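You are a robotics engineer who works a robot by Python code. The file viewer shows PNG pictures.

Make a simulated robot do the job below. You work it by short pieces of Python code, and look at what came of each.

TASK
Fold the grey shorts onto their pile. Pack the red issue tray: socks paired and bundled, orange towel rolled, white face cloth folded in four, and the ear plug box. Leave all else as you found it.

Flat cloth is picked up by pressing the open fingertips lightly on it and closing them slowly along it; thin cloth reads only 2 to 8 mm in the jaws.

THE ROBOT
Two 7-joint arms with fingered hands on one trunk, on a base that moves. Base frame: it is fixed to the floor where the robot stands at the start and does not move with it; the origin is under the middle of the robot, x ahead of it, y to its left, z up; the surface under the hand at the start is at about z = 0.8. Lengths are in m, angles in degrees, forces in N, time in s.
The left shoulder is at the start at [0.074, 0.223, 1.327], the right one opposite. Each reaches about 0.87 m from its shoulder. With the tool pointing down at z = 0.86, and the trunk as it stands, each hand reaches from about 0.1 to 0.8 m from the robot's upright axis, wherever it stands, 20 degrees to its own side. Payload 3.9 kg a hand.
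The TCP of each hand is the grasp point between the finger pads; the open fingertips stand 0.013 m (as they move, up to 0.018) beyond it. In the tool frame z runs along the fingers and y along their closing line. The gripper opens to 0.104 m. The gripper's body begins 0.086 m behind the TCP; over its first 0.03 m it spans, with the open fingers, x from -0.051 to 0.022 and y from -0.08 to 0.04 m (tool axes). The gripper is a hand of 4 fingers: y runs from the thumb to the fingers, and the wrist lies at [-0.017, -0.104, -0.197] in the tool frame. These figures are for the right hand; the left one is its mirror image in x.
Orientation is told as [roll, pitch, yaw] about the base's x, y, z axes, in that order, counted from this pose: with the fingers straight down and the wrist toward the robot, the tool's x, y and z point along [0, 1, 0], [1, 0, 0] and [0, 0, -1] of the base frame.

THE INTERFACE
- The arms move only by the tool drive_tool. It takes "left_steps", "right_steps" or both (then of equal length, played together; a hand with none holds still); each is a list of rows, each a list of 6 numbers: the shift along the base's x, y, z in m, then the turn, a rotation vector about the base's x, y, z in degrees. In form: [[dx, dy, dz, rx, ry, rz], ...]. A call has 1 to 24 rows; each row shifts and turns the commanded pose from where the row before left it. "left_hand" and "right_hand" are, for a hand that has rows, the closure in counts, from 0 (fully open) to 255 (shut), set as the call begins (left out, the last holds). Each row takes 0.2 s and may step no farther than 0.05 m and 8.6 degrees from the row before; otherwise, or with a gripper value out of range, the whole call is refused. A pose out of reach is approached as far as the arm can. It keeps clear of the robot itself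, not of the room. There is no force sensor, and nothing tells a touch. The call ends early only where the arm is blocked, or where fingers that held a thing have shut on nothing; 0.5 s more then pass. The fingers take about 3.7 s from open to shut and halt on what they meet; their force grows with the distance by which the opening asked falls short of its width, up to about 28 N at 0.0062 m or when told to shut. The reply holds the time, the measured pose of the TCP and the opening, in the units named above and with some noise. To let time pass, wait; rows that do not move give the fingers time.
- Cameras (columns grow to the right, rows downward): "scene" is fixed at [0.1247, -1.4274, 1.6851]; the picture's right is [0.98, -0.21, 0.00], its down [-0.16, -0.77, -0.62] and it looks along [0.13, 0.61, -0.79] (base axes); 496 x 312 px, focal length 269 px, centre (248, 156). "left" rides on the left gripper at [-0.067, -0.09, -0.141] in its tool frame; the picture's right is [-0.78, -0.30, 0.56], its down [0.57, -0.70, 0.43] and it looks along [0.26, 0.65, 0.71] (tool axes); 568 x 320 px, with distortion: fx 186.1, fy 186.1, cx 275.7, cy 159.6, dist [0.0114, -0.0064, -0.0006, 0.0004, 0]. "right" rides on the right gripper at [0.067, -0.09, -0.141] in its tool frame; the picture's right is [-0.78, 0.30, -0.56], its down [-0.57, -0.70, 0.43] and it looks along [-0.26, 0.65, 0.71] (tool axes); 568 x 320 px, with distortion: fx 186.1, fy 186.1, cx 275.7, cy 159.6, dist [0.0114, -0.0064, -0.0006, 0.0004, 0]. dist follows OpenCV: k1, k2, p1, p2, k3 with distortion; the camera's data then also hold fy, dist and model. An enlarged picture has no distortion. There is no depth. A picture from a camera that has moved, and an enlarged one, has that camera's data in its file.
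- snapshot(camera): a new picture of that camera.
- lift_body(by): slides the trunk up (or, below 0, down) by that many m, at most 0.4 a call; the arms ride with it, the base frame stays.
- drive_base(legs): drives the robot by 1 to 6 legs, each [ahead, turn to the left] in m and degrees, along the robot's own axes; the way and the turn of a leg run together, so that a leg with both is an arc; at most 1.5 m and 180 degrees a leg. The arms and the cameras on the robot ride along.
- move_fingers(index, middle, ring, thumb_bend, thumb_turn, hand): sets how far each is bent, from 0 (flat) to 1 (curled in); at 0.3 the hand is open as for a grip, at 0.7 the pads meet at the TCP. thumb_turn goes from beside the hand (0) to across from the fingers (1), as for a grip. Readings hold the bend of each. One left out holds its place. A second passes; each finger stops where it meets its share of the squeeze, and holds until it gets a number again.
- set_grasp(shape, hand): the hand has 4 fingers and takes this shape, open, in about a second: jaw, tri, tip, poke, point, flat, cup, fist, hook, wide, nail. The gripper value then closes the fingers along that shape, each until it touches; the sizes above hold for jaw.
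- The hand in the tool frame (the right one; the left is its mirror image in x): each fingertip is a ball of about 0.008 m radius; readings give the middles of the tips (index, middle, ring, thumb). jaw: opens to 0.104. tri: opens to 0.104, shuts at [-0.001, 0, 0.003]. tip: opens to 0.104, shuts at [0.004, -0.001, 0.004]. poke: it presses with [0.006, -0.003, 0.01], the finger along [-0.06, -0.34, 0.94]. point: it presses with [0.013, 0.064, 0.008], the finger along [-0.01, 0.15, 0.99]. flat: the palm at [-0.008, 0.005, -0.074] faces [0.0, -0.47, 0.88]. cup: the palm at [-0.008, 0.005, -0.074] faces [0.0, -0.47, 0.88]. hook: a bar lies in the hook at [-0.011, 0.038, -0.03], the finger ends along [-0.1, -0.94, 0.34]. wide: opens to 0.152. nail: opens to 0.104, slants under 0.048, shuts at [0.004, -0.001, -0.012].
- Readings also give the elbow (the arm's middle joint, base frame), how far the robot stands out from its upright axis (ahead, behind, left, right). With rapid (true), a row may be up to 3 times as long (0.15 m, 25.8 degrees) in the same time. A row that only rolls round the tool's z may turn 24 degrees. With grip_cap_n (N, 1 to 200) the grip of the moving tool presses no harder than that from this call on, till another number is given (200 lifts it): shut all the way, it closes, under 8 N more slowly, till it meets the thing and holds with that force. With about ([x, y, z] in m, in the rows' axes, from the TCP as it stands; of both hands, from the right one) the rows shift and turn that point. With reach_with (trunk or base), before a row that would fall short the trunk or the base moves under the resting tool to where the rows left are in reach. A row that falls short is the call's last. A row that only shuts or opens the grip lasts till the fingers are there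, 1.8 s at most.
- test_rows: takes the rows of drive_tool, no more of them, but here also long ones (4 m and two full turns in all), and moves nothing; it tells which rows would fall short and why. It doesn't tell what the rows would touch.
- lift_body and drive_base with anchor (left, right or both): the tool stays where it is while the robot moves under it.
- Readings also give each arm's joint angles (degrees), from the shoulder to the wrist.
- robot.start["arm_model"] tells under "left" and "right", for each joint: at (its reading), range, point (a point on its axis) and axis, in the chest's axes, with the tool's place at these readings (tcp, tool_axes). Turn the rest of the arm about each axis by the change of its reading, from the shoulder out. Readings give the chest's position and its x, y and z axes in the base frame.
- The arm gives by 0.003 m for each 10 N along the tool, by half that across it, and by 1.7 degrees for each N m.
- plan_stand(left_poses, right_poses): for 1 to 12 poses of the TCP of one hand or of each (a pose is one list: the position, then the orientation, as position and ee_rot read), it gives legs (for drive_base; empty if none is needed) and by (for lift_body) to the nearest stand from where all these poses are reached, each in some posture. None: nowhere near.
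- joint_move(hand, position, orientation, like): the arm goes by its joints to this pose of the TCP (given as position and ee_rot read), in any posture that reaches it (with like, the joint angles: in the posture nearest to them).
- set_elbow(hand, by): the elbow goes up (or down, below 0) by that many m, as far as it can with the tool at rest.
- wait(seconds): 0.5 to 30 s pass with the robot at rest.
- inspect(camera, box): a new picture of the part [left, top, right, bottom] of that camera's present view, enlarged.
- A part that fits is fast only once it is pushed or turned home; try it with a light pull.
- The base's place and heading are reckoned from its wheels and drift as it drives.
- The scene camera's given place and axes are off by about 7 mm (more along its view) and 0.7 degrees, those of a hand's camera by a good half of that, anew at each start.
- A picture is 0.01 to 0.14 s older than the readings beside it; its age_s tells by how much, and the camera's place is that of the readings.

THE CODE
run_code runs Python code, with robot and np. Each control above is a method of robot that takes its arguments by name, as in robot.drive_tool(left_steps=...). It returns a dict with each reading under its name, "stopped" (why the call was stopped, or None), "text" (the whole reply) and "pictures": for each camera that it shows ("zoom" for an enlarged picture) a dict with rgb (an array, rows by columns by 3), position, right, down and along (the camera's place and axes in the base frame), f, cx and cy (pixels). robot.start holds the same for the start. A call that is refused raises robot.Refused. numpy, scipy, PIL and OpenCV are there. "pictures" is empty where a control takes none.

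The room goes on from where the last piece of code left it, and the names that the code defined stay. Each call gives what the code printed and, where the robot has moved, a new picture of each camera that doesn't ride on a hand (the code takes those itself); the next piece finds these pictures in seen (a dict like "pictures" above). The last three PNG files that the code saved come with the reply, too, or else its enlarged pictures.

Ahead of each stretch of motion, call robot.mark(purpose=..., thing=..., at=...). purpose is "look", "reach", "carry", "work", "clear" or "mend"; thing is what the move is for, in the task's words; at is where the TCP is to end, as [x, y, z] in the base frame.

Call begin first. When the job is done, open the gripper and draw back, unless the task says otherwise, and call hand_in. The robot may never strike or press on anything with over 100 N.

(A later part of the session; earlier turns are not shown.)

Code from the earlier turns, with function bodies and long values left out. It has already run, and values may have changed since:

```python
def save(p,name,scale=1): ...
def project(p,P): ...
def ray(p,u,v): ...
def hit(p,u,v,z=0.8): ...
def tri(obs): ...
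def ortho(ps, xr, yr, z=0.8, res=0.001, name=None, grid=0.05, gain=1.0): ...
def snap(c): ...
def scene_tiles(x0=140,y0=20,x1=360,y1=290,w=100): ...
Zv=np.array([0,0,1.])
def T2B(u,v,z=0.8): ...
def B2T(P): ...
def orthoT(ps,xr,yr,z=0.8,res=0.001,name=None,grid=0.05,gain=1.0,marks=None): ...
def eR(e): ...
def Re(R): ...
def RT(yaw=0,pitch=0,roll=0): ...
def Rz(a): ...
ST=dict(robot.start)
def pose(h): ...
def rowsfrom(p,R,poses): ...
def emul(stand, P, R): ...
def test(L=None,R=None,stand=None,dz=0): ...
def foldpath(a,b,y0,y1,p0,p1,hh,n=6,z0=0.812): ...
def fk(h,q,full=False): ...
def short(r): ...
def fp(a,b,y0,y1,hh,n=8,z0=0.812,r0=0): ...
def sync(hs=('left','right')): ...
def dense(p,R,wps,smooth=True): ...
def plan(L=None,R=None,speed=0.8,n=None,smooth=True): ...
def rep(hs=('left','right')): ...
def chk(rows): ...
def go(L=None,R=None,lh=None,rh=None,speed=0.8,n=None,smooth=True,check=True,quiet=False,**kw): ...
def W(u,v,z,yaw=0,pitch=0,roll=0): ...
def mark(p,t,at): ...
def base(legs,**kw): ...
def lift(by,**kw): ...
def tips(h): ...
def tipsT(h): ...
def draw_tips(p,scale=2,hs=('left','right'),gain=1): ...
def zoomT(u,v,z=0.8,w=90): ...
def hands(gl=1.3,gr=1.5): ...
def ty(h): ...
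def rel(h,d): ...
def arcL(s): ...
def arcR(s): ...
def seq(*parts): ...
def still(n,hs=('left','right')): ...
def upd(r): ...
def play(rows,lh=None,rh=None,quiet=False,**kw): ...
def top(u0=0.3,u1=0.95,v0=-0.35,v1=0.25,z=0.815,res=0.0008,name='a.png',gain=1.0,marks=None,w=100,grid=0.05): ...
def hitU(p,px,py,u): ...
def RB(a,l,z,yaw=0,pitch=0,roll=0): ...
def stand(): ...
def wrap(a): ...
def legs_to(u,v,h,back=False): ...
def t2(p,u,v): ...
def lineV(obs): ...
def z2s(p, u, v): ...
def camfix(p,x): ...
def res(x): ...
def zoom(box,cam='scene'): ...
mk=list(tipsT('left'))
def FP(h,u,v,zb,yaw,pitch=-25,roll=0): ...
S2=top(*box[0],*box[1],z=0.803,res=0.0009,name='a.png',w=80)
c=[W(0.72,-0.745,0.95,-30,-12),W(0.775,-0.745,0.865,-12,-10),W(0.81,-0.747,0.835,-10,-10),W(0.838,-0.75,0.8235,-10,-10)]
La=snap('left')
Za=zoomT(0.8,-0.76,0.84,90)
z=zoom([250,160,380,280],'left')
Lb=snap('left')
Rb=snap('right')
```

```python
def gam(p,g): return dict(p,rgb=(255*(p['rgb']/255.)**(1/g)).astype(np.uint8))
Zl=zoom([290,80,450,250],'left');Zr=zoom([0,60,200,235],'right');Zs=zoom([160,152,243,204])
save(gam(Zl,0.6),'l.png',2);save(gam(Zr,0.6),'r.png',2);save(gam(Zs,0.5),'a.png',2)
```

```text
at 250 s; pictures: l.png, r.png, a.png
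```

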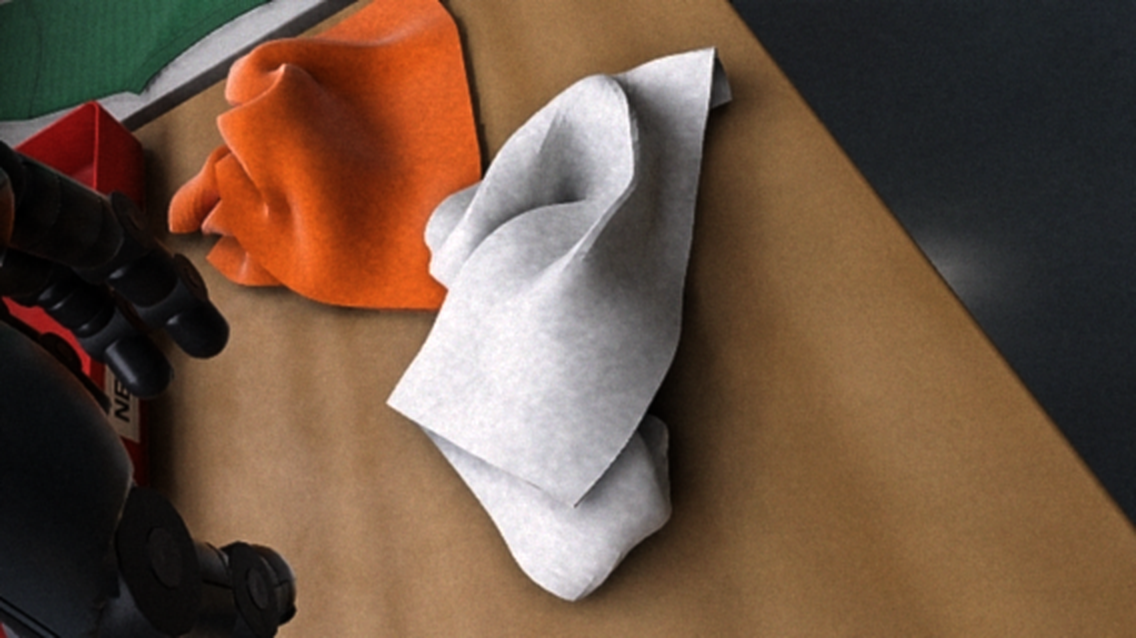

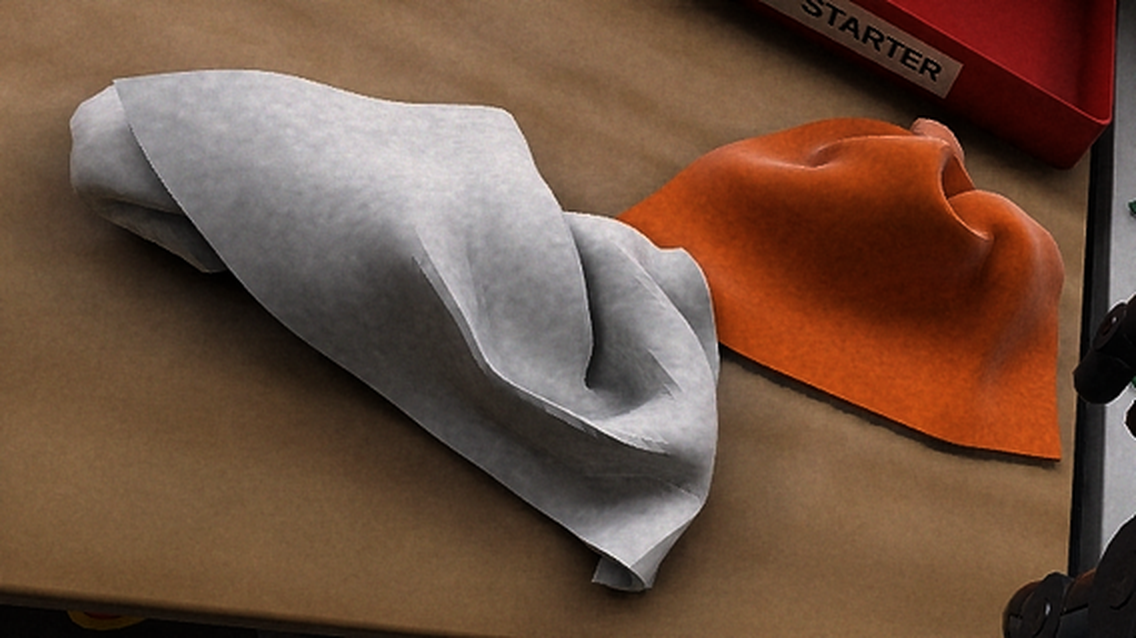

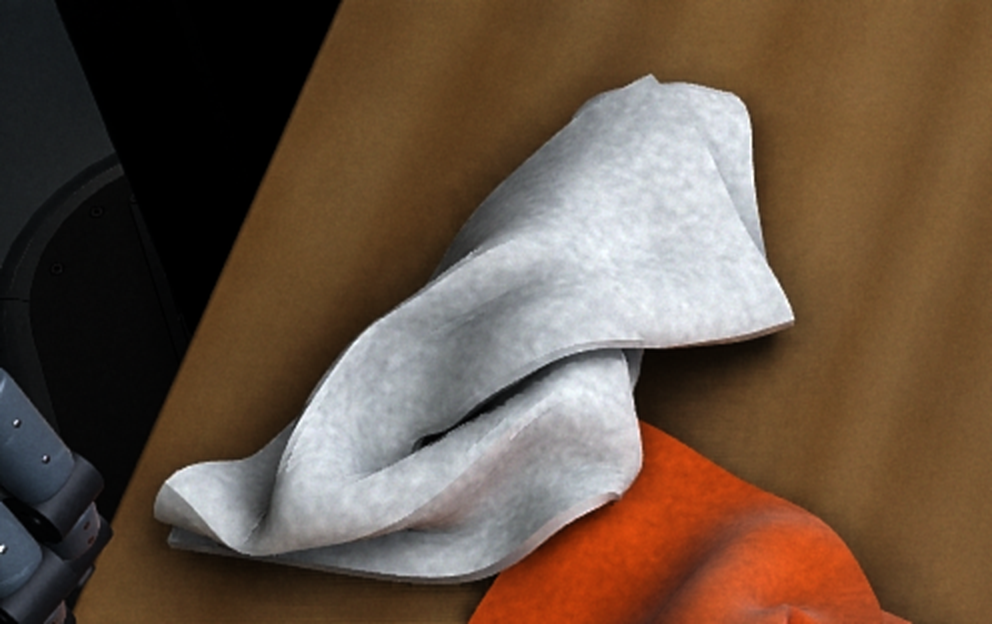

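```python
for nm,a,b,c in[('B',(576,505),(115,80),(652,75)),('C',(730,102),(593,582),(168,545)),('A',(388,404),(510,110),(793,320)),('Ccurl',(714,48),(643,590),(156,505)),('ridge',(580,255),(415,235),(485,247))]:
    X,e=tri([t2(Zl,*a),t2(Zr,*b),t2(Zs,*c)]);X2,e2=tri([t2(Zl,*a),t2(Zr,*b)]);print(nm,B2T(X).round(4),np.round(e,4),B2T(X2).round(4))
for px in[(690,260),(680,340),(640,420)]:
    # match along the free edge seen from the right camera
    best=min((tri([t2(Zl,*px),t2(Zr,*q)])[1][0],tuple(q)) for q in np.vstack([np.linspace(a,b,30) for a,b in zip([(115,80),(135,140),(200,235),(270,310),(420,425)],[(135,140),(200,235),(270,310),(420,425),(600,548)])]))
    print(px,B2T(tri([t2(Zl,*px),t2(Zr,*best[1])])[0]).round(3),best[0])
```

```text
B [ 0.4086 -0.6529  0.8437] [0.0016 0.0015 0.0018] [ 0.4071 -0.653   0.8467]
C [ 0.2925 -0.818   0.7916] [0.0038 0.0086 0.0069] [ 0.2931 -0.8108  0.806 ]
A [ 0.4719 -0.7216  0.8172] [0.0015 0.0017 0.0014] [ 0.47   -0.721   0.8203]
Ccurl [ 0.2924 -0.8274  0.8204] [0.0028 0.0032 0.0042] [ 0.2903 -0.8272  0.8233]
ridge [ 0.3775 -0.736   0.857 ] [0.0038 0.0033 0.0037] [ 0.3752 -0.7343  0.8627]
(690, 260) [ 0.346 -0.713  0.87 ] 6.234435213247946e-06
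(680, 340) [ 0.355 -0.705  0.829] 0.0003493529391484354
(640, 420) [ 0.378 -0.677  0.839] 6.079612985858091e-05
at 250 s; pictures: none, as the robot has not moved
```

```python
mark('reach','orange towel',W(0.42,-0.968,0.812))
go([W(0.44,-0.66,0.97,-35,0)],[W(0.40,-0.965,0.92,-5),W(0.422,-0.97,0.865,0)],lh=90,rh=90)
Rc=snap('right');mk=list(tipsT('right'))
orthoT(Rc,(0.3,0.62),(-1.08,-0.72),z=0.803,res=0.0005,name='r.png',marks=mk)
orthoT(S2,(0.3,0.62),(-1.08,-0.72),z=0.803,res=0.0005,name='l.png',marks=mk)
save(zoom([175,185,260,255]),'a.png',2)
```

```text
WOULD FALL SHORT left: row 1, 3 (row 1: the arm would meet the robot's body; short by 0.002 m and 3.0 degrees; another posture of the arm reaches the last pose; with reach_with the robot looks for a place from which the rows are in reach)
Traceback (most recent call last):
  File "code68", line 3, in <module>
    go([W(0.44,-0.66,0.97,-35,0)],[W(0.40,-0.965,0.92,-5),W(0.422,-0.97,0.865,0)],lh=90,rh=90)
    ~~^^^^^^^^^^^^^^^^^^^^^^^^^^^^^^^^^^^^^^^^^^^^^^^^^^^^^^^^^^^^^^^^^^^^^^^^^^^^^^^^^^^^^^^^
  File "code10", line 69, in go
    if c: print('WOULD FALL SHORT',c); raise RuntimeError('short')
                                       ^^^^^^^^^^^^^^^^^^^^^^^^^^^
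RuntimeError: short
at 250 s; pictures: scene
```

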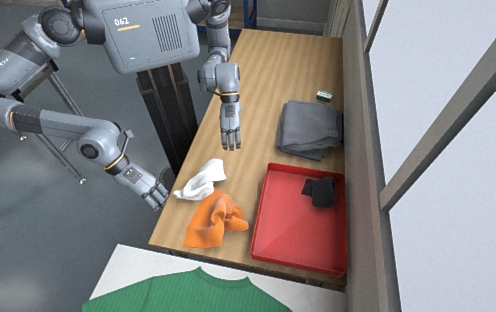

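```python
go(None,[W(0.40,-0.965,0.92,-5),W(0.422,-0.97,0.865,0)],rh=90)
print('L:',chk(plan([W(0.50,-0.76,0.96,-55),W(0.46,-0.86,0.90,-15),W(0.45,-0.87,0.815,0)])))
Rc=snap('right');mk=list(tipsT('right'))
orthoT(Rc,(0.3,0.62),(-1.08,-0.72),z=0.803,res=0.0005,name='r.png',marks=mk)
orthoT(S2,(0.3,0.62),(-1.08,-0.72),z=0.803,res=0.0005,name='l.png',marks=mk)
save(zoom([175,185,260,255]),'a.png',2)
```

```text
r T [ 0.4204 -0.9677  0.8652] rpyT [ 0.1 -0.3  0.1] err [-1.6  2.3  0.2] w 0.0674 bend [0.44, 0.44, 0.44, 0.44, 0.99] q [43, 44, -68, 89, 62, -36, -5]
  t 251.2 chest z 1.3254 base [-0.0331, -0.4693, -79.5] stopped None
L: left: row 9, 10, 11 (row 9: the arm would meet the robot's body; short by 0.014 m and 5.0 degrees; another posture of the arm reaches the last pose; with reach_with the robot looks for a place from which the rows are in reach)
at 251 s; pictures: scene, r.png, l.png, a.png
```

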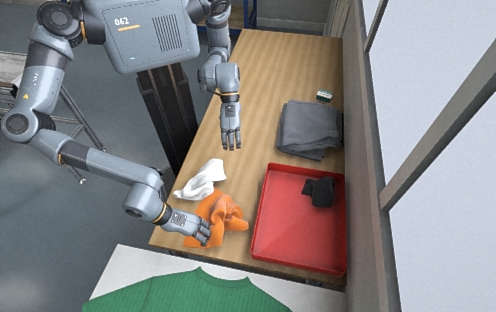

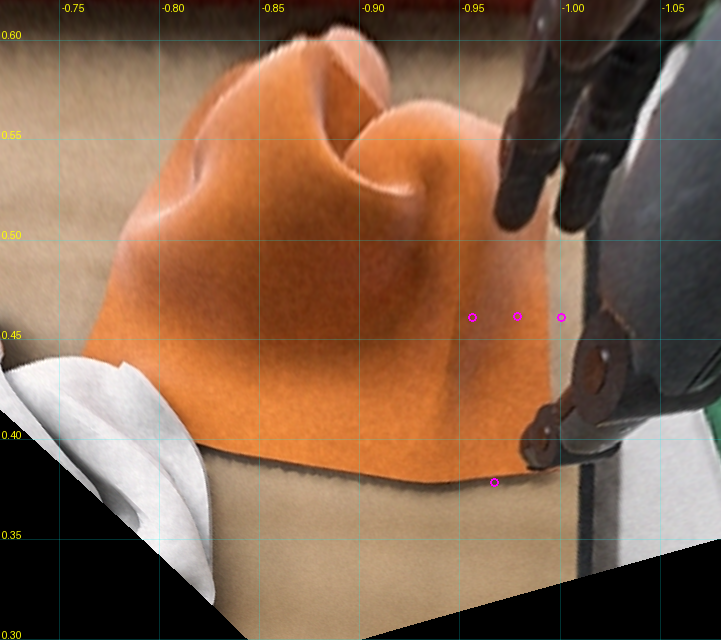

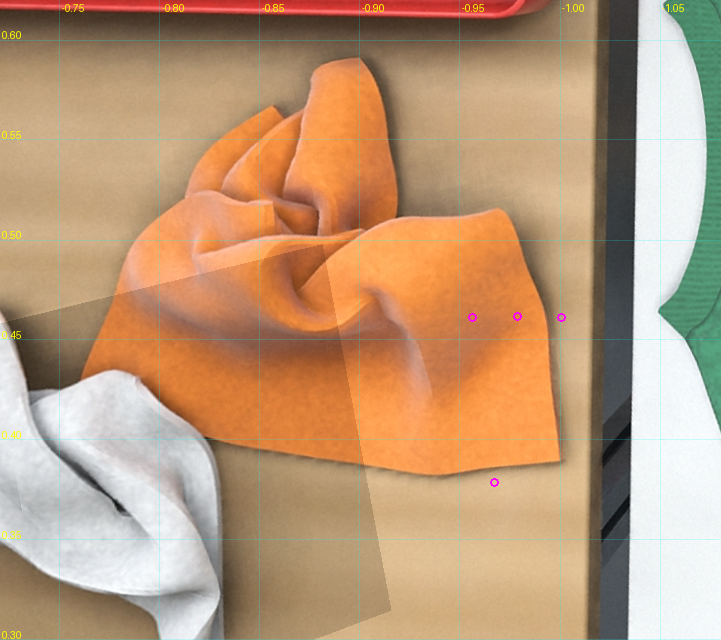

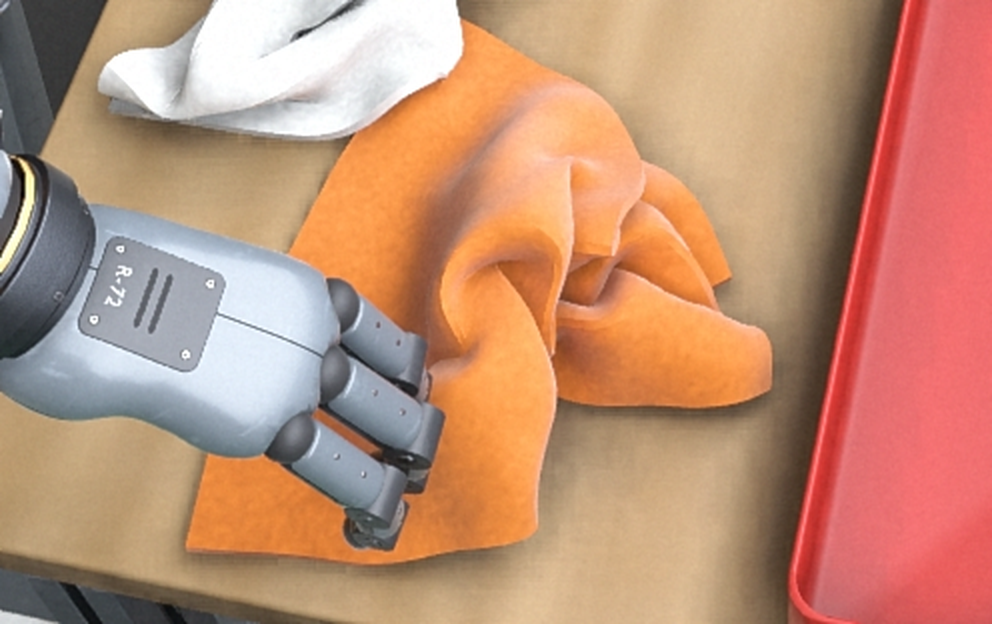

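```python
go(None,[W(0.425,-0.964,0.826,2,-1.5)],speed=0.5,quiet=True)
go(None,[W(0.425,-0.964,0.8115,2,-1.5)],n=3,check=False)
go(None,[W(0.435,-0.964,0.812,2,-1.5)],rh=255,n=12,check=False)
save(zoom([200,120,380,280],'right'),'r.png',2)
save(zoom([165,175,260,255]),'a.png',2)
```

```text
r T [ 0.4243 -0.9626  0.8172] rpyT [-0.1 -2.5  2. ] err [-0.7  1.4  5.7] w 0.0689 bend [0.44, 0.44, 0.44, 0.44, 0.99] q [41, 38, -70, 80, 66, -29, -14]
  t 253.1 chest z 1.3256 base [-0.0331, -0.4693, -79.5] stopped None
r T [ 0.4334 -0.9626  0.8164] rpyT [-0.4 -1.9  1.9] err [-1.6  1.4  4.4] w 0.0057 bend [0.65, 0.69, 0.7, 0.69, 1.0] q [42, 37, -70, 78, 66, -30, -13]
  t 258.6 chest z 1.3254 base [-0.0331, -0.4693, -79.5] stopped None
at 259 s; pictures: scene, r.png, a.png
```

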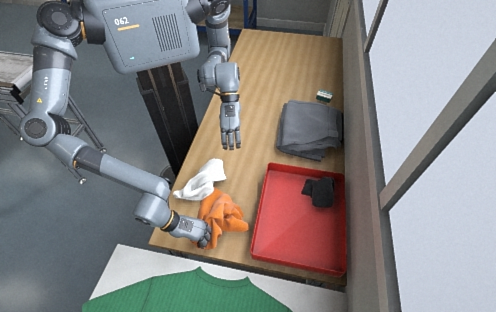

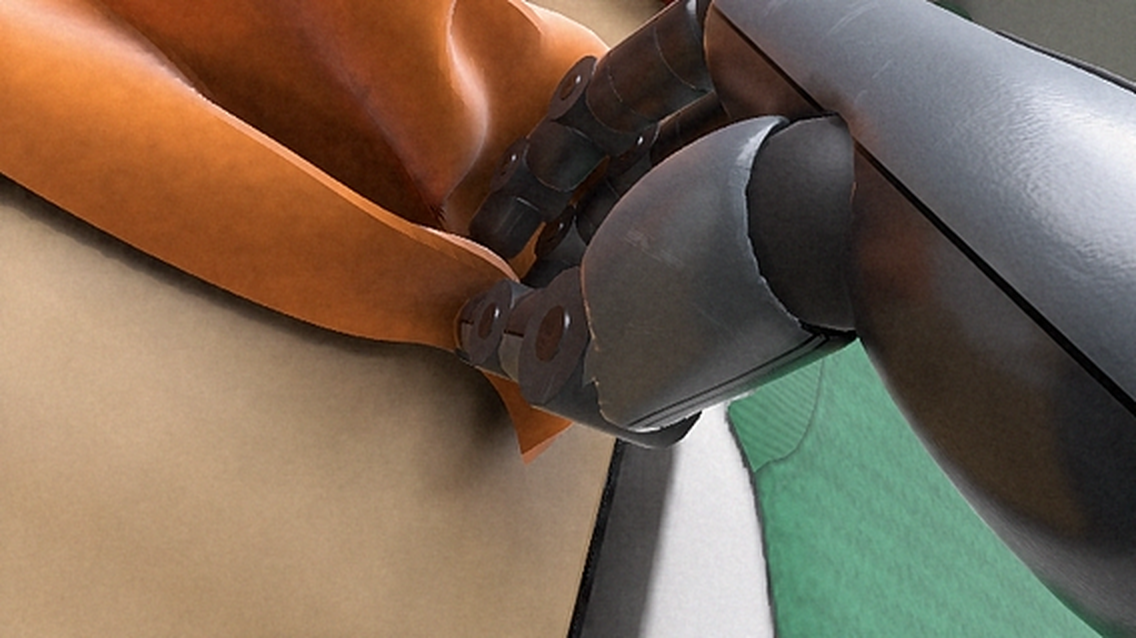

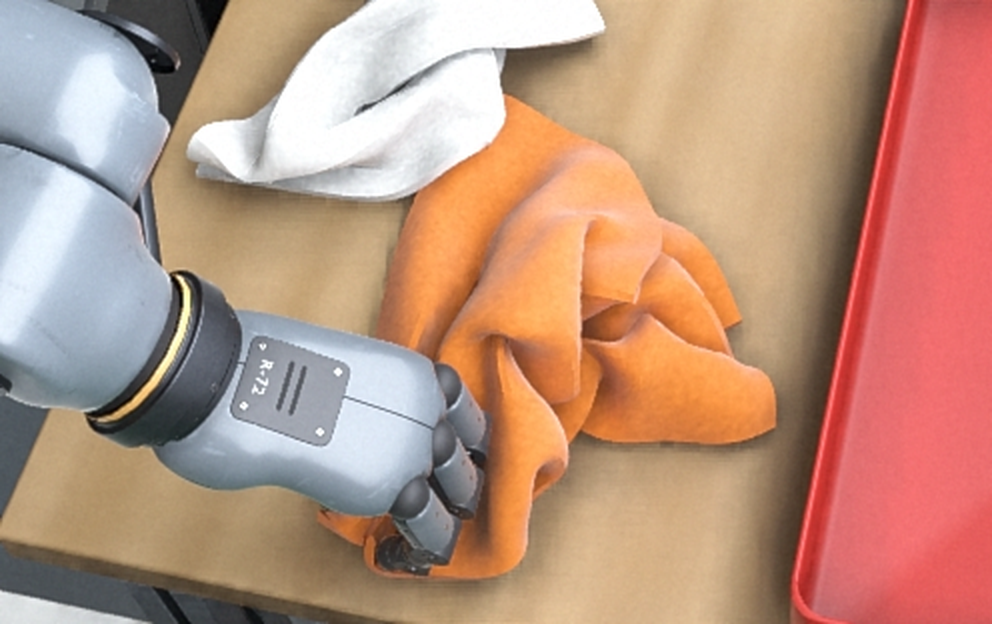

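```python
mark('work','orange towel',W(0.40,-1.06,0.93))
go(None,[W(0.43,-0.985,0.86,-2),W(0.40,-1.06,0.93,-15)],speed=0.45)
Zs=zoom([160,160,265,265]);save(Zs,'a.png',2)
Lc=snap('left');Rc=snap('right');save(Lc,'l.png',2);save(Rc,'r.png',2)
```

```text
r T [ 0.3982 -1.0583  0.93  ] rpyT [  0.1  -0.1 -14.9] err [-1.8  1.7  0. ] w 0.0021 bend [0.67, 0.66, 0.71, 0.7, 1.0] q [46, 49, -62, 88, 62, -41, 6]
  t 261.0 chest z 1.3254 base [-0.0331, -0.4693, -79.5] stopped None
at 261 s; pictures: scene, a.png, l.png, r.png
```

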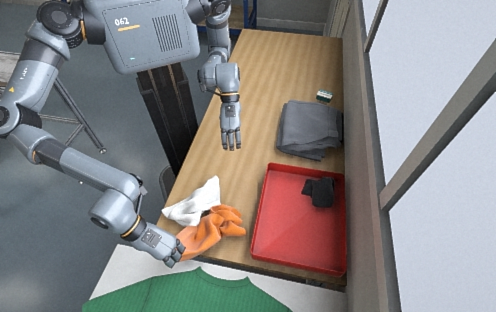

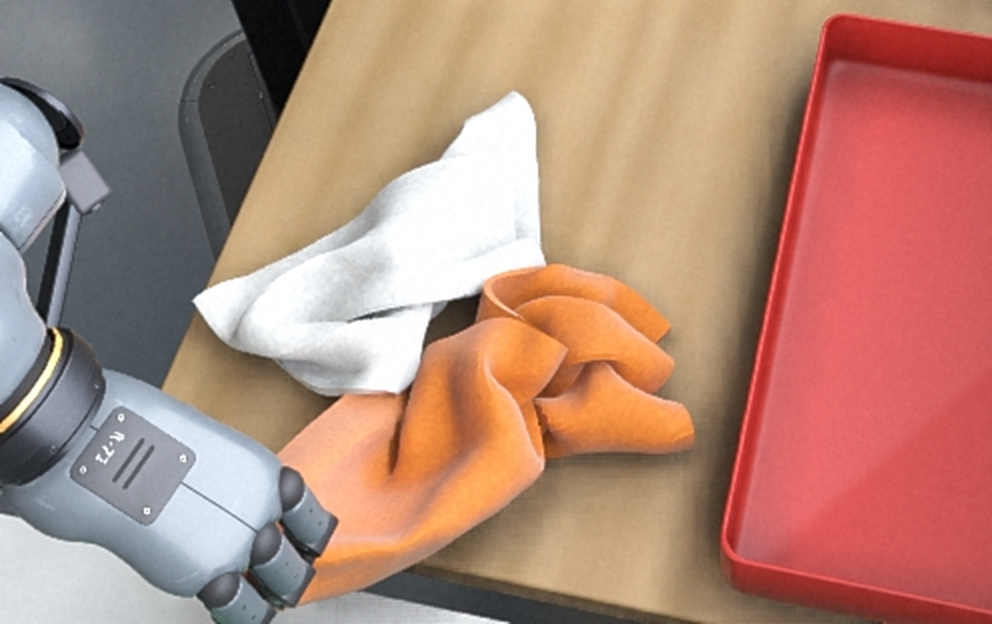

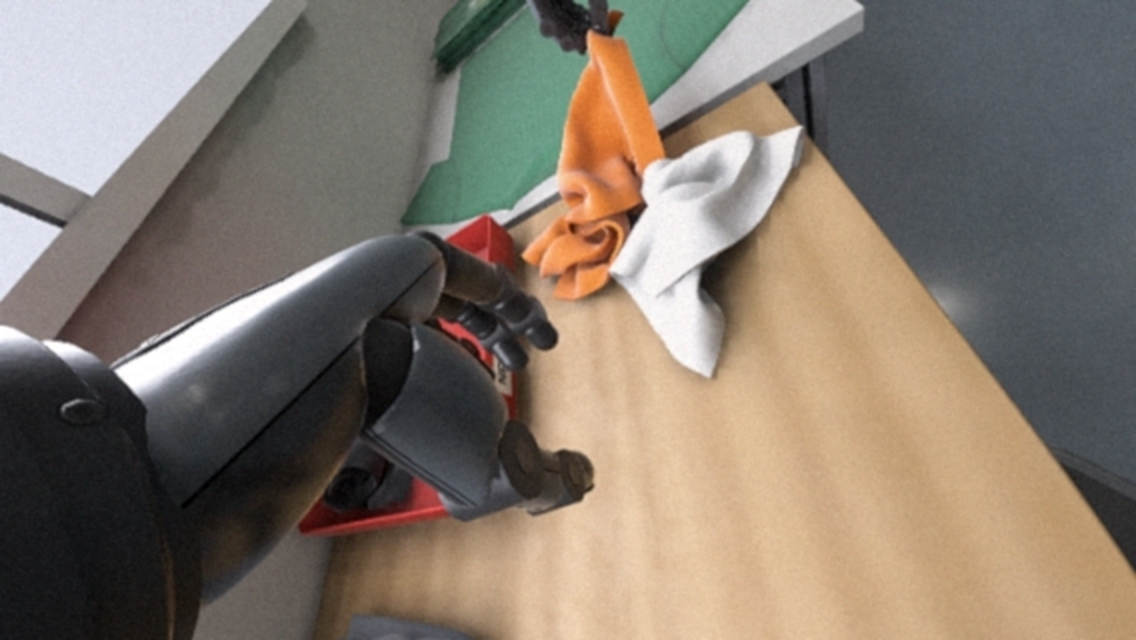

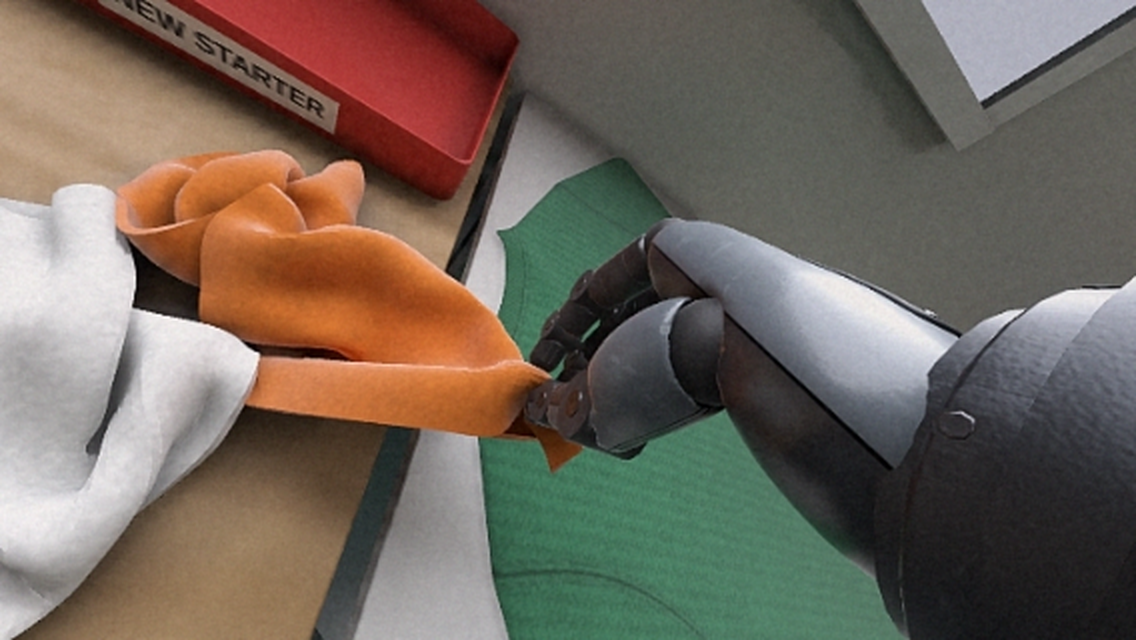

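```python
Zl=zoom([250,55,420,200],'left');Zr=zoom([0,70,200,320],'right');Zs=zoom([155,170,238,232])
save(gam(Zl,0.6),'l.png',2);save(gam(Zr,0.6),'r.png',2);save(gam(Zs,0.5),'a.png',2)
```

```text
at 261 s; pictures: l.png, r.png, a.png
```

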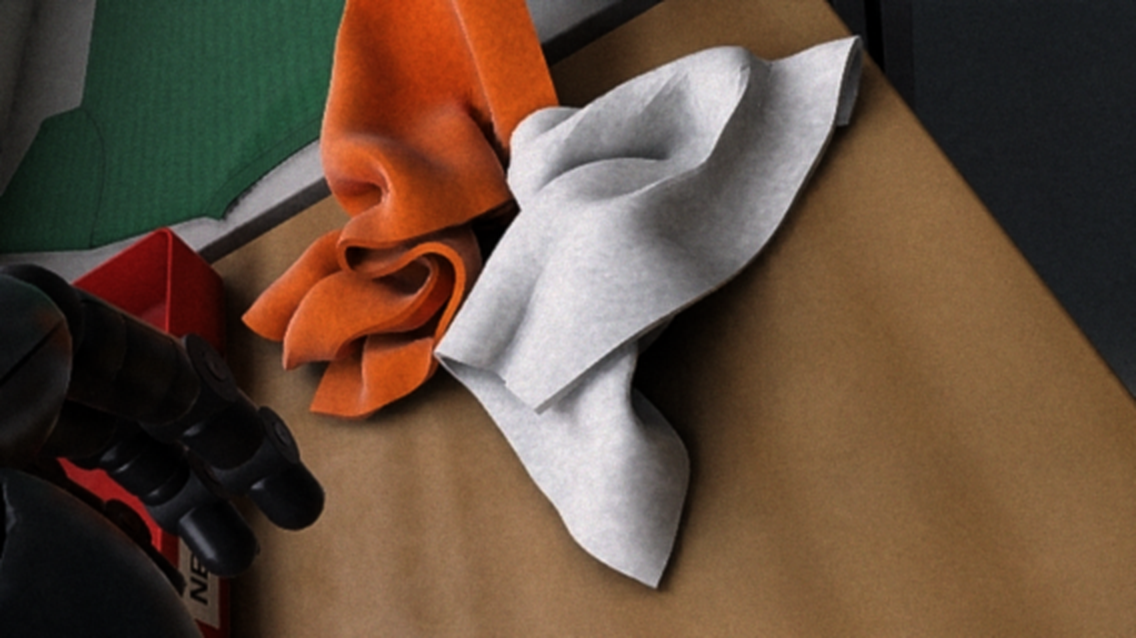

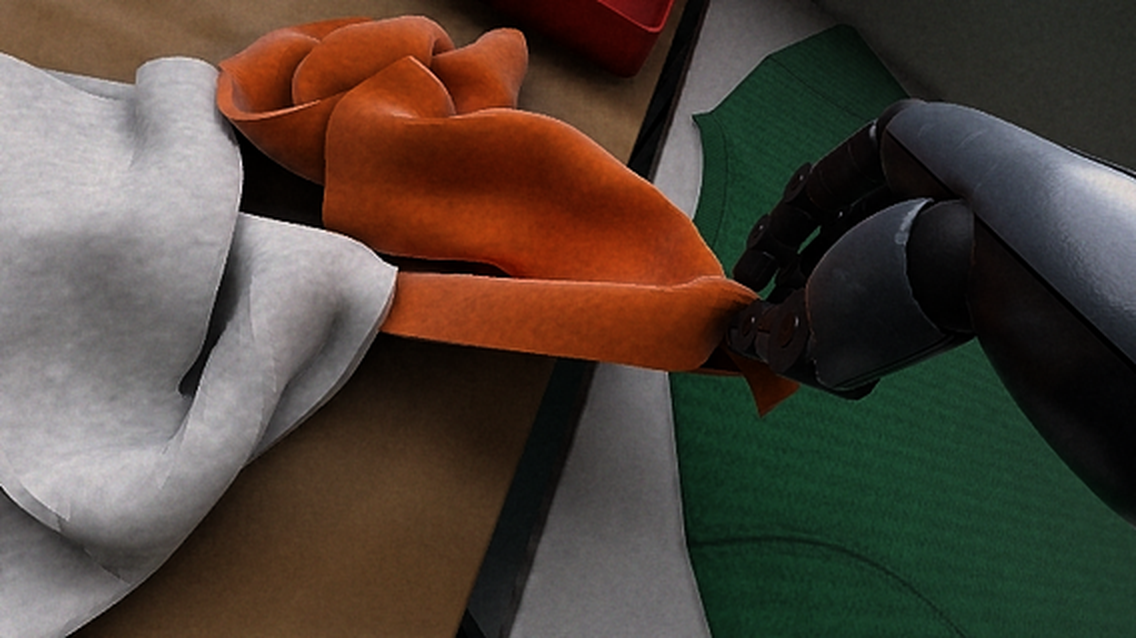

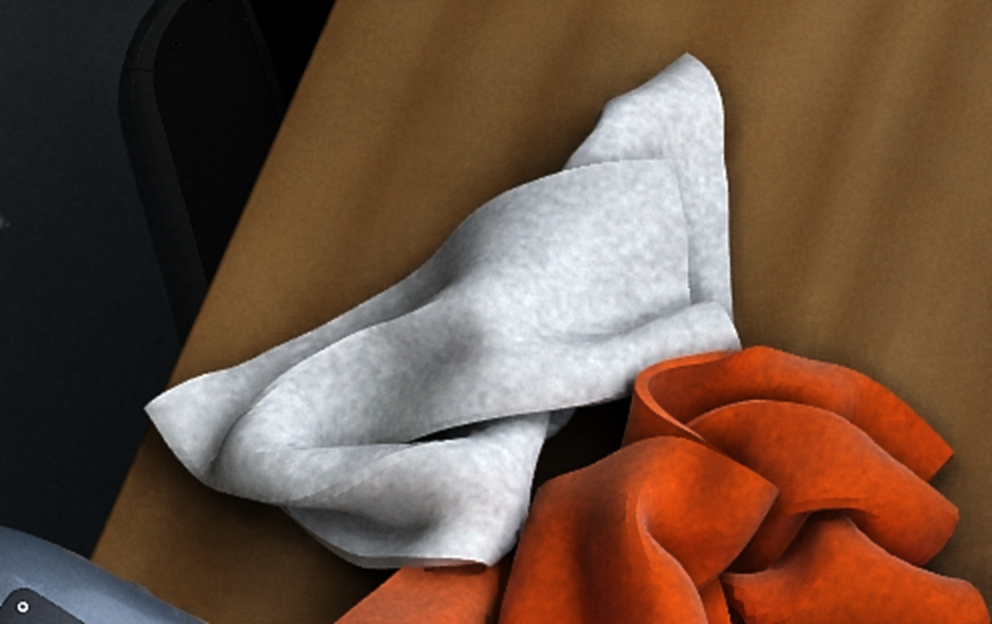

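```python
XB,e=tri([t2(Zl,537,412),t2(Zs,672,160)]);print(B2T(XB).round(4),e)
X,e=tri([t2(Zl,657,588),t2(Zs,688,53)]);print(B2T(X).round(4),e)
def matchedge(p,px,q,poly):
    pts=np.vstack([np.linspace(a,b,40) for a,b in zip(poly[:-1],poly[1:])])
    best=min((tri([t2(p,*px),t2(q,*x)])[1][0],tuple(x)) for x in pts)
    return B2T(tri([t2(p,*px),t2(q,*best[1])])[0]).round(3),round(best[0],4)
poly=[(672,160),(610,162),(560,172),(510,188),(470,215),(440,250)]
for px in[(575,381),(615,350),(670,312)]: print(matchedge(Zl,px,Zs,poly), B2T(hit(Zl,px[0]/2,px[1]/2,XB[2])).round(3))
```

```text
[ 0.4387 -0.7767  0.8395] [0.0015171327075421146, 0.0015171327075421417]
[ 0.4229 -0.7076  0.804 ] [0.001752757109792855, 0.0017527571097928575]
(array([ 0.42 , -0.782,  0.842]), 0.0001) [ 0.42  -0.784  0.839]
(array([ 0.402, -0.789,  0.841]), 0.0001) [ 0.402 -0.79   0.839]
(array([ 0.38 , -0.801,  0.834]), 0.0) [ 0.379 -0.796  0.839]
at 261 s; pictures: none, as the robot has not moved
```

```python
mark('reach','white face cloth',W(0.416,-0.798,0.845))
Rg_=RT(-72,-40); fw=Rg_[:,2]
P=T2B(0.416,-0.798,0.8445)
go([(P-fw*0.07+Zv*0.01,RT(-72,-30)),(P-fw*0.02,Rg_),(P,Rg_)],lh=150,speed=0.5)
print(tipsT('left').round(3))
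save(gam(zoom([200,120,380,280],'left'),0.7),'l.png',2)
go([(P+Zv*0.003,Rg_)],lh=255,n=8,check=False)
save(gam(zoom([200,120,380,280],'left'),0.7),'r.png',2)
save(gam(zoom([155,160,248,232]),0.7),'a.png',2)
```

```text
WOULD FALL SHORT left: row 9 (row 9: the arm would meet the robot's body; short by 0.017 m and 3.0 degrees; another posture of the arm reaches the last pose; with reach_with the robot looks for a place from which the rows are in reach)
Traceback (most recent call last):
  File "code74", line 5, in <module>
    go([(P-fw*0.07+Zv*0.01,RT(-72,-30)),(P-fw*0.02,Rg_),(P,Rg_)],lh=150,speed=0.5)
    ~~^^^^^^^^^^^^^^^^^^^^^^^^^^^^^^^^^^^^^^^^^^^^^^^^^^^^^^^^^^^^^^^^^^^^^^^^^^^^
  File "code10", line 69, in go
    if c: print('WOULD FALL SHORT',c); raise RuntimeError('short')
                                       ^^^^^^^^^^^^^^^^^^^^^^^^^^^
RuntimeError: short
at 261 s; pictures: scene
```

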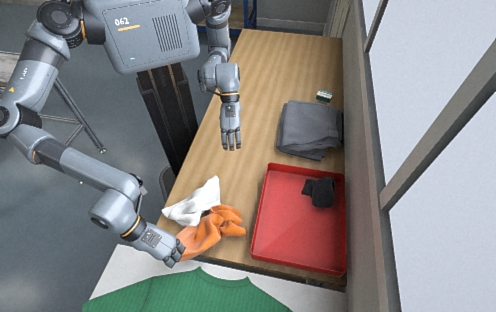

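```python
print(B2T(ST['left_elbow']))
for yw in(-72,-85):
  for pt in(-40,-30):
    Rg_=RT(yw,pt); fw=Rg_[:,2]
    print(yw,pt,chk(plan([(P-fw*0.07+Zv*0.01,RT(yw,pt+10)),(P-fw*0.02,Rg_),(P,Rg_),W(0.46,-0.76,0.98,yw,-20),W(0.52,-0.62,1.0,-70,-5),W(0.5,-0.42,0.83,-60,0)],speed=0.5))[:150] or 'ok')
```

```text
[ 0.34326795 -0.24086535  1.0689    ]
-72 -40 left: row 4, 11, 12, 13, 14, 15 (row 4: the arm would meet the robot's body; short by 0.007 m and 2.0 degrees; another posture of the arm reaches the 
-72 -30 left: row 10, 11, 12, 13, 14, 15, 16 (row 10: joint 4 at its end (1 is at the shoulder); short by 0.045 m and 3.0 degrees; another posture of the arm 
-85 -40 left: row 11, 12, 13, 14, 15, 16, 17 (row 11: the arm would meet the robot's body; short by 0.051 m and 6.0 degrees; another posture of the arm reache
-85 -30 left: row 9, 10, 11, 12, 13, 14, 15, 16 (row 9: the arm would meet the robot's body; short by 0.014 m and 2.0 degrees; another posture of the arm reac
at 261 s; pictures: scene
```

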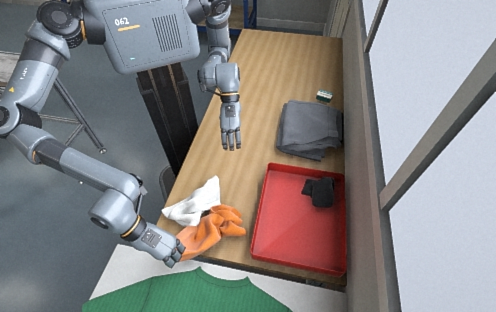

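```python
for yw,pt in((-80,-35),(-85,-40)):
  for end in([W(0.46,-0.72,0.89,-75,-15),W(0.51,-0.60,0.87,-65,0),W(0.53,-0.48,0.825,-55,0)],[W(0.47,-0.73,0.90,-65,-15),W(0.53,-0.62,0.87,-50,0),W(0.55,-0.50,0.825,-40,0)]):
    Rg_=RT(yw,pt); fw=Rg_[:,2]
    print(yw,pt,chk(plan([(P-fw*0.06+Zv*0.01,RT(yw,pt+10)),(P-fw*0.02,Rg_),(P,Rg_)]+end,speed=0.5))[:150] or 'ok')
```

```text
-80 -35 ok
-80 -35 ok
-85 -40 ok
-85 -40 ok
at 261 s; pictures: scene
```

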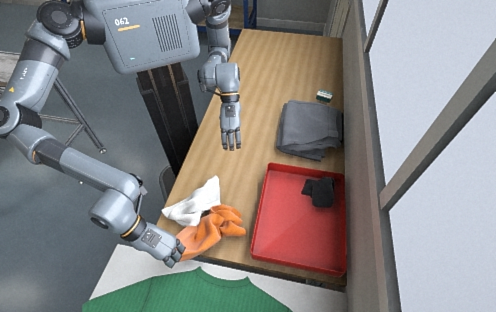

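```python
Rg_=RT(-80,-37); fw=Rg_[:,2]
go([(P-fw*0.06+Zv*0.01,RT(-80,-27)),(P-fw*0.02,Rg_),(P,Rg_)],lh=150,speed=0.5)
print(tipsT('left').round(3))
save(gam(zoom([200,120,380,280],'left'),0.7),'l.png',2)
go([(P+Zv*0.003,Rg_)],lh=255,n=8,check=False)
save(gam(zoom([200,120,380,280],'left'),0.7),'r.png',2)
save(gam(zoom([155,160,248,232]),0.7),'a.png',2)
```

```text
l T [ 0.4156 -0.7963  0.8451] rpyT [ -0.1 -37.  -79.9] err [-0.4  1.7  0.6] w 0.0418 bend [0.53, 0.53, 0.53, 0.54, 1.0] q [-30, -2, -31, 96, -29, 3, 14]
  t 263.9 chest z 1.3258 base [-0.0331, -0.4693, -79.5] stopped None
[[ 0.412 -0.822  0.859]
 [ 0.431 -0.82   0.86 ]
 [ 0.452 -0.815  0.862]
 [ 0.412 -0.773  0.825]]
l T [ 0.4159 -0.7959  0.8483] rpyT [ -0.1 -36.9 -79.9] err [-0.1  2.1  0.8] w 0.0 bend [0.69, 0.7, 0.72, 0.7, 1.0] q [-30, -1, -31, 97, -29, 2, 14]
  t 267.4 chest z 1.3257 base [-0.0331, -0.4693, -79.5] stopped None
at 267 s; pictures: scene, l.png, r.png, a.png
```

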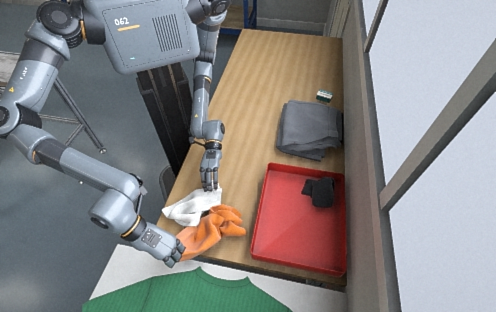

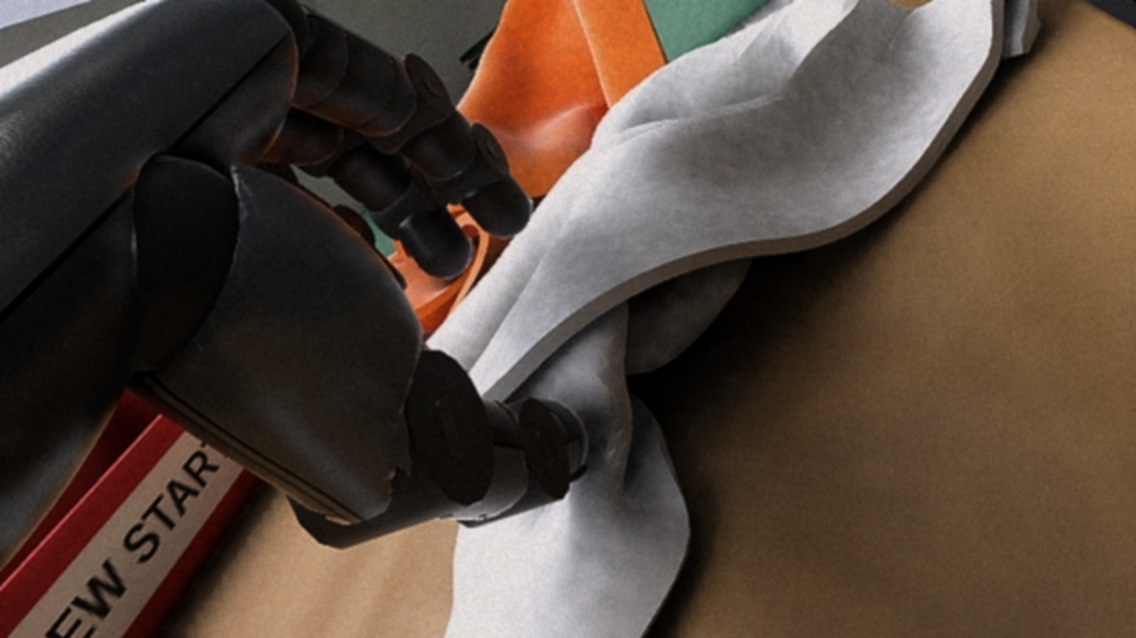

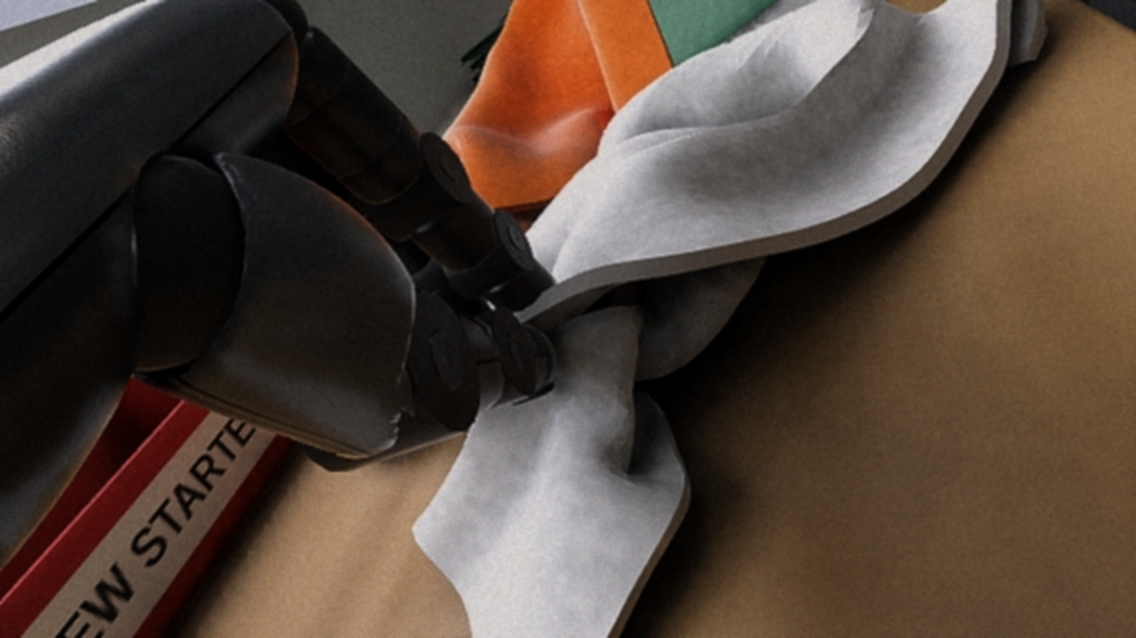

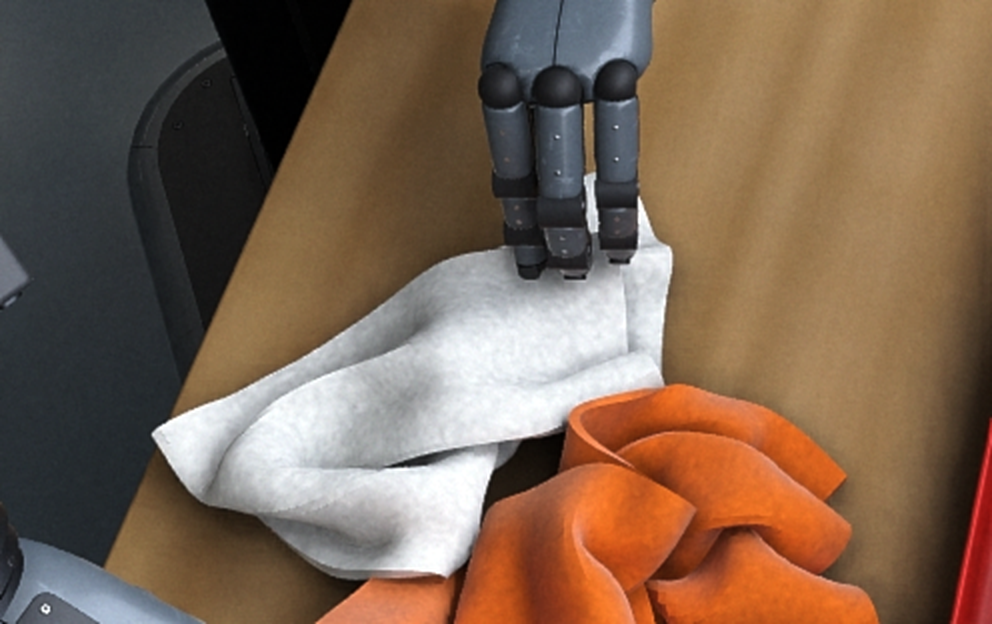

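```python
mark('carry','white face cloth',W(0.52,-0.47,0.825))
go([W(0.44,-0.77,0.90,-75,-25),W(0.48,-0.69,0.91,-68,-10),W(0.51,-0.60,0.875,-65,0),W(0.52,-0.48,0.826,-60,-5)],speed=0.45)
Zs=zoom([155,130,280,265]);save(gam(Zs,0.7),'a.png',2)
Lc=snap('left');Rc=snap('right');save(gam(Lc,0.8),'l.png',2);save(Rc,'r.png',2)
```

```text
l T [ 0.5189 -0.4875  0.8319] rpyT [ -1.   -6.5 -59.8] err [-1.1 -7.5  5.9] w 0.0 bend [0.64, 0.7, 0.72, 0.72, 1.0] q [-61, 27, -17, 126, -10, -18, 24]
  t 271.5 chest z 1.326 base [-0.0331, -0.4693, -79.5] stopped None
at 272 s; pictures: scene, a.png, l.png, r.png
```

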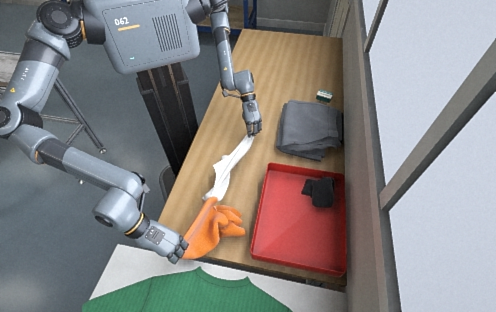

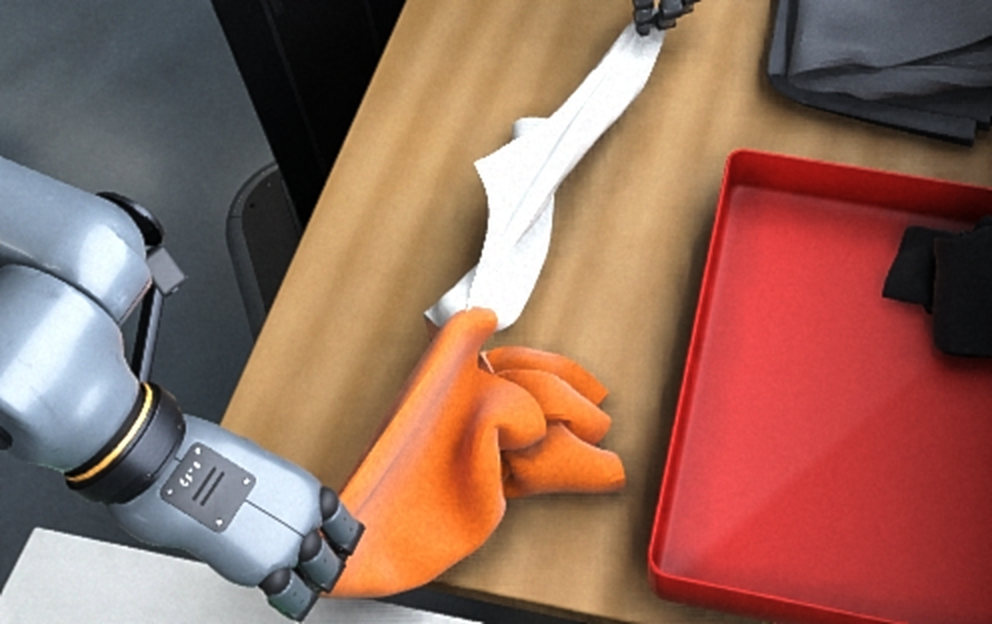

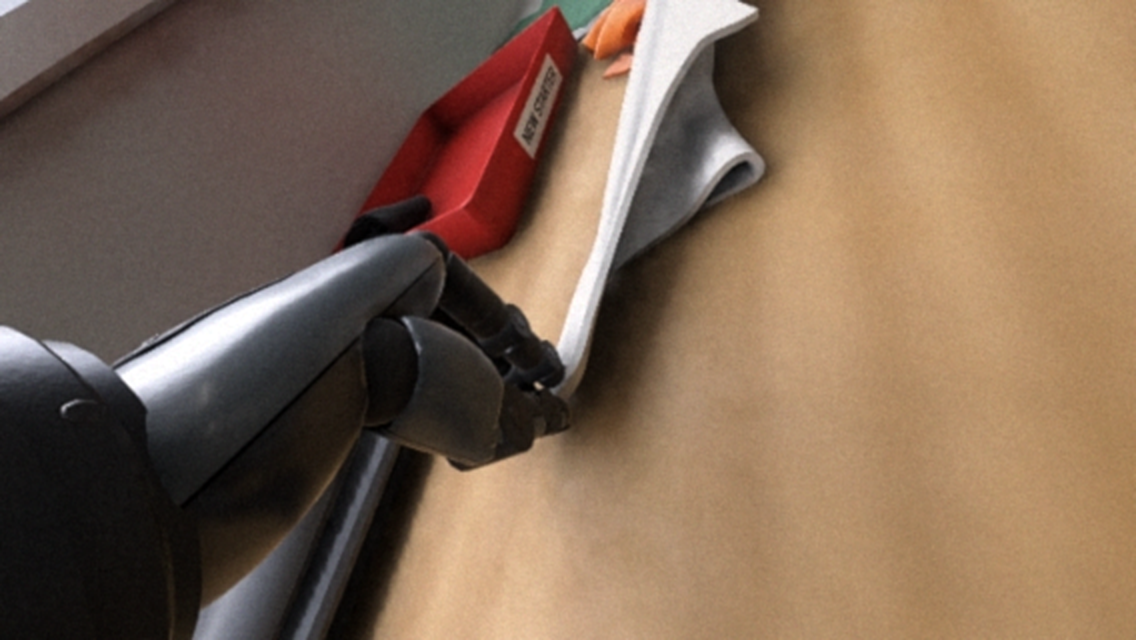

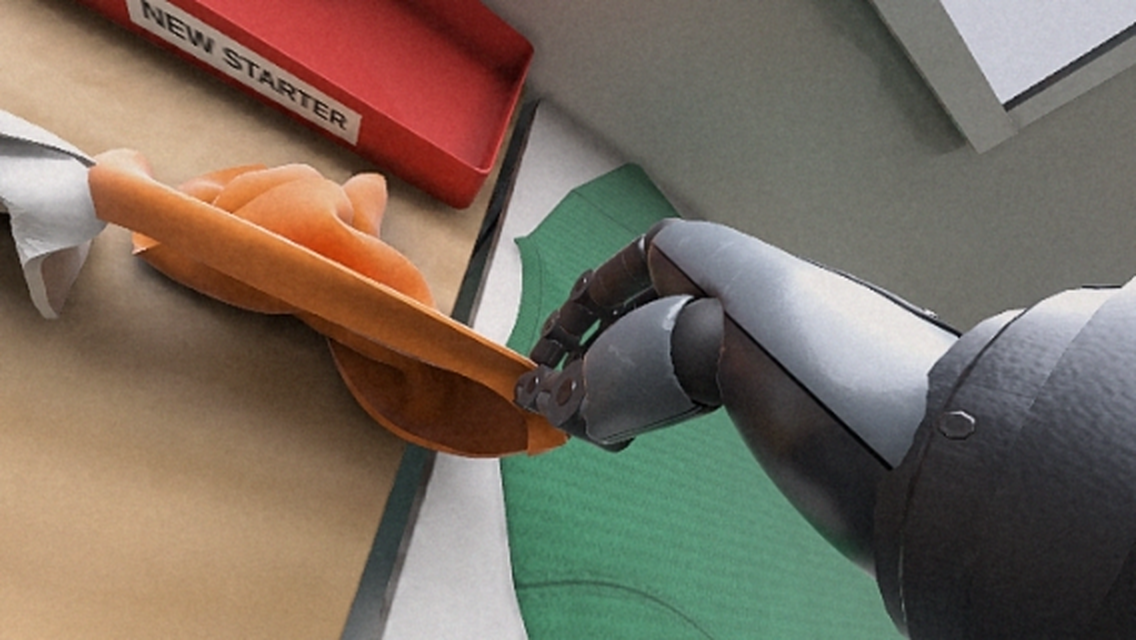

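```python
mark('mend','white face cloth',W(0.515,-0.50,0.835))
Zs0=zoomT(0.42,-0.82,0.87,50);Zr0=zoom([0,40,110,170],'right')
go([W(0.515,-0.505,0.835,-60,-5)],n=3)
rep()
Zs=zoomT(0.42,-0.82,0.86,50);Zr=zoom([0,40,110,170],'right')
save(gam(Zs0,0.7),'a.png',2);save(gam(Zr0,0.8),'r.png',2);save(gam(Zs,0.7),'l.png',2)
```

```text
l T [ 0.5143 -0.5075  0.8383] rpyT [ -0.5  -5.8 -59.8] err [-0.7 -2.5  3.3] w 0.0 bend [0.65, 0.7, 0.72, 0.72, 1.0] q [-59, 25, -19, 128, -12, -23, 23]
  t 273.8 chest z 1.326 base [-0.0331, -0.4693, -79.5] stopped None
l T [ 0.5143 -0.5075  0.8383] rpyT [ -0.5  -5.8 -59.8] err [-0.7 -2.5  3.3] w 0.0 bend [0.65, 0.7, 0.72, 0.72, 1.0] q [-59, 25, -19, 128, -12, -23, 23]
r T [ 0.4005 -1.0513  0.9267] rpyT [  0.6   0.1 -14.4] err [ 0.5  8.7 -3.3] w 0.0013 bend [0.67, 0.68, 0.71, 0.74, 0.98] q [46, 49, -62, 88, 63, -40, 6]
  t 273.8 chest z 1.326 base [-0.0331, -0.4693, -79.5] stopped None
at 274 s; pictures: scene, a.png, r.png, l.png
```

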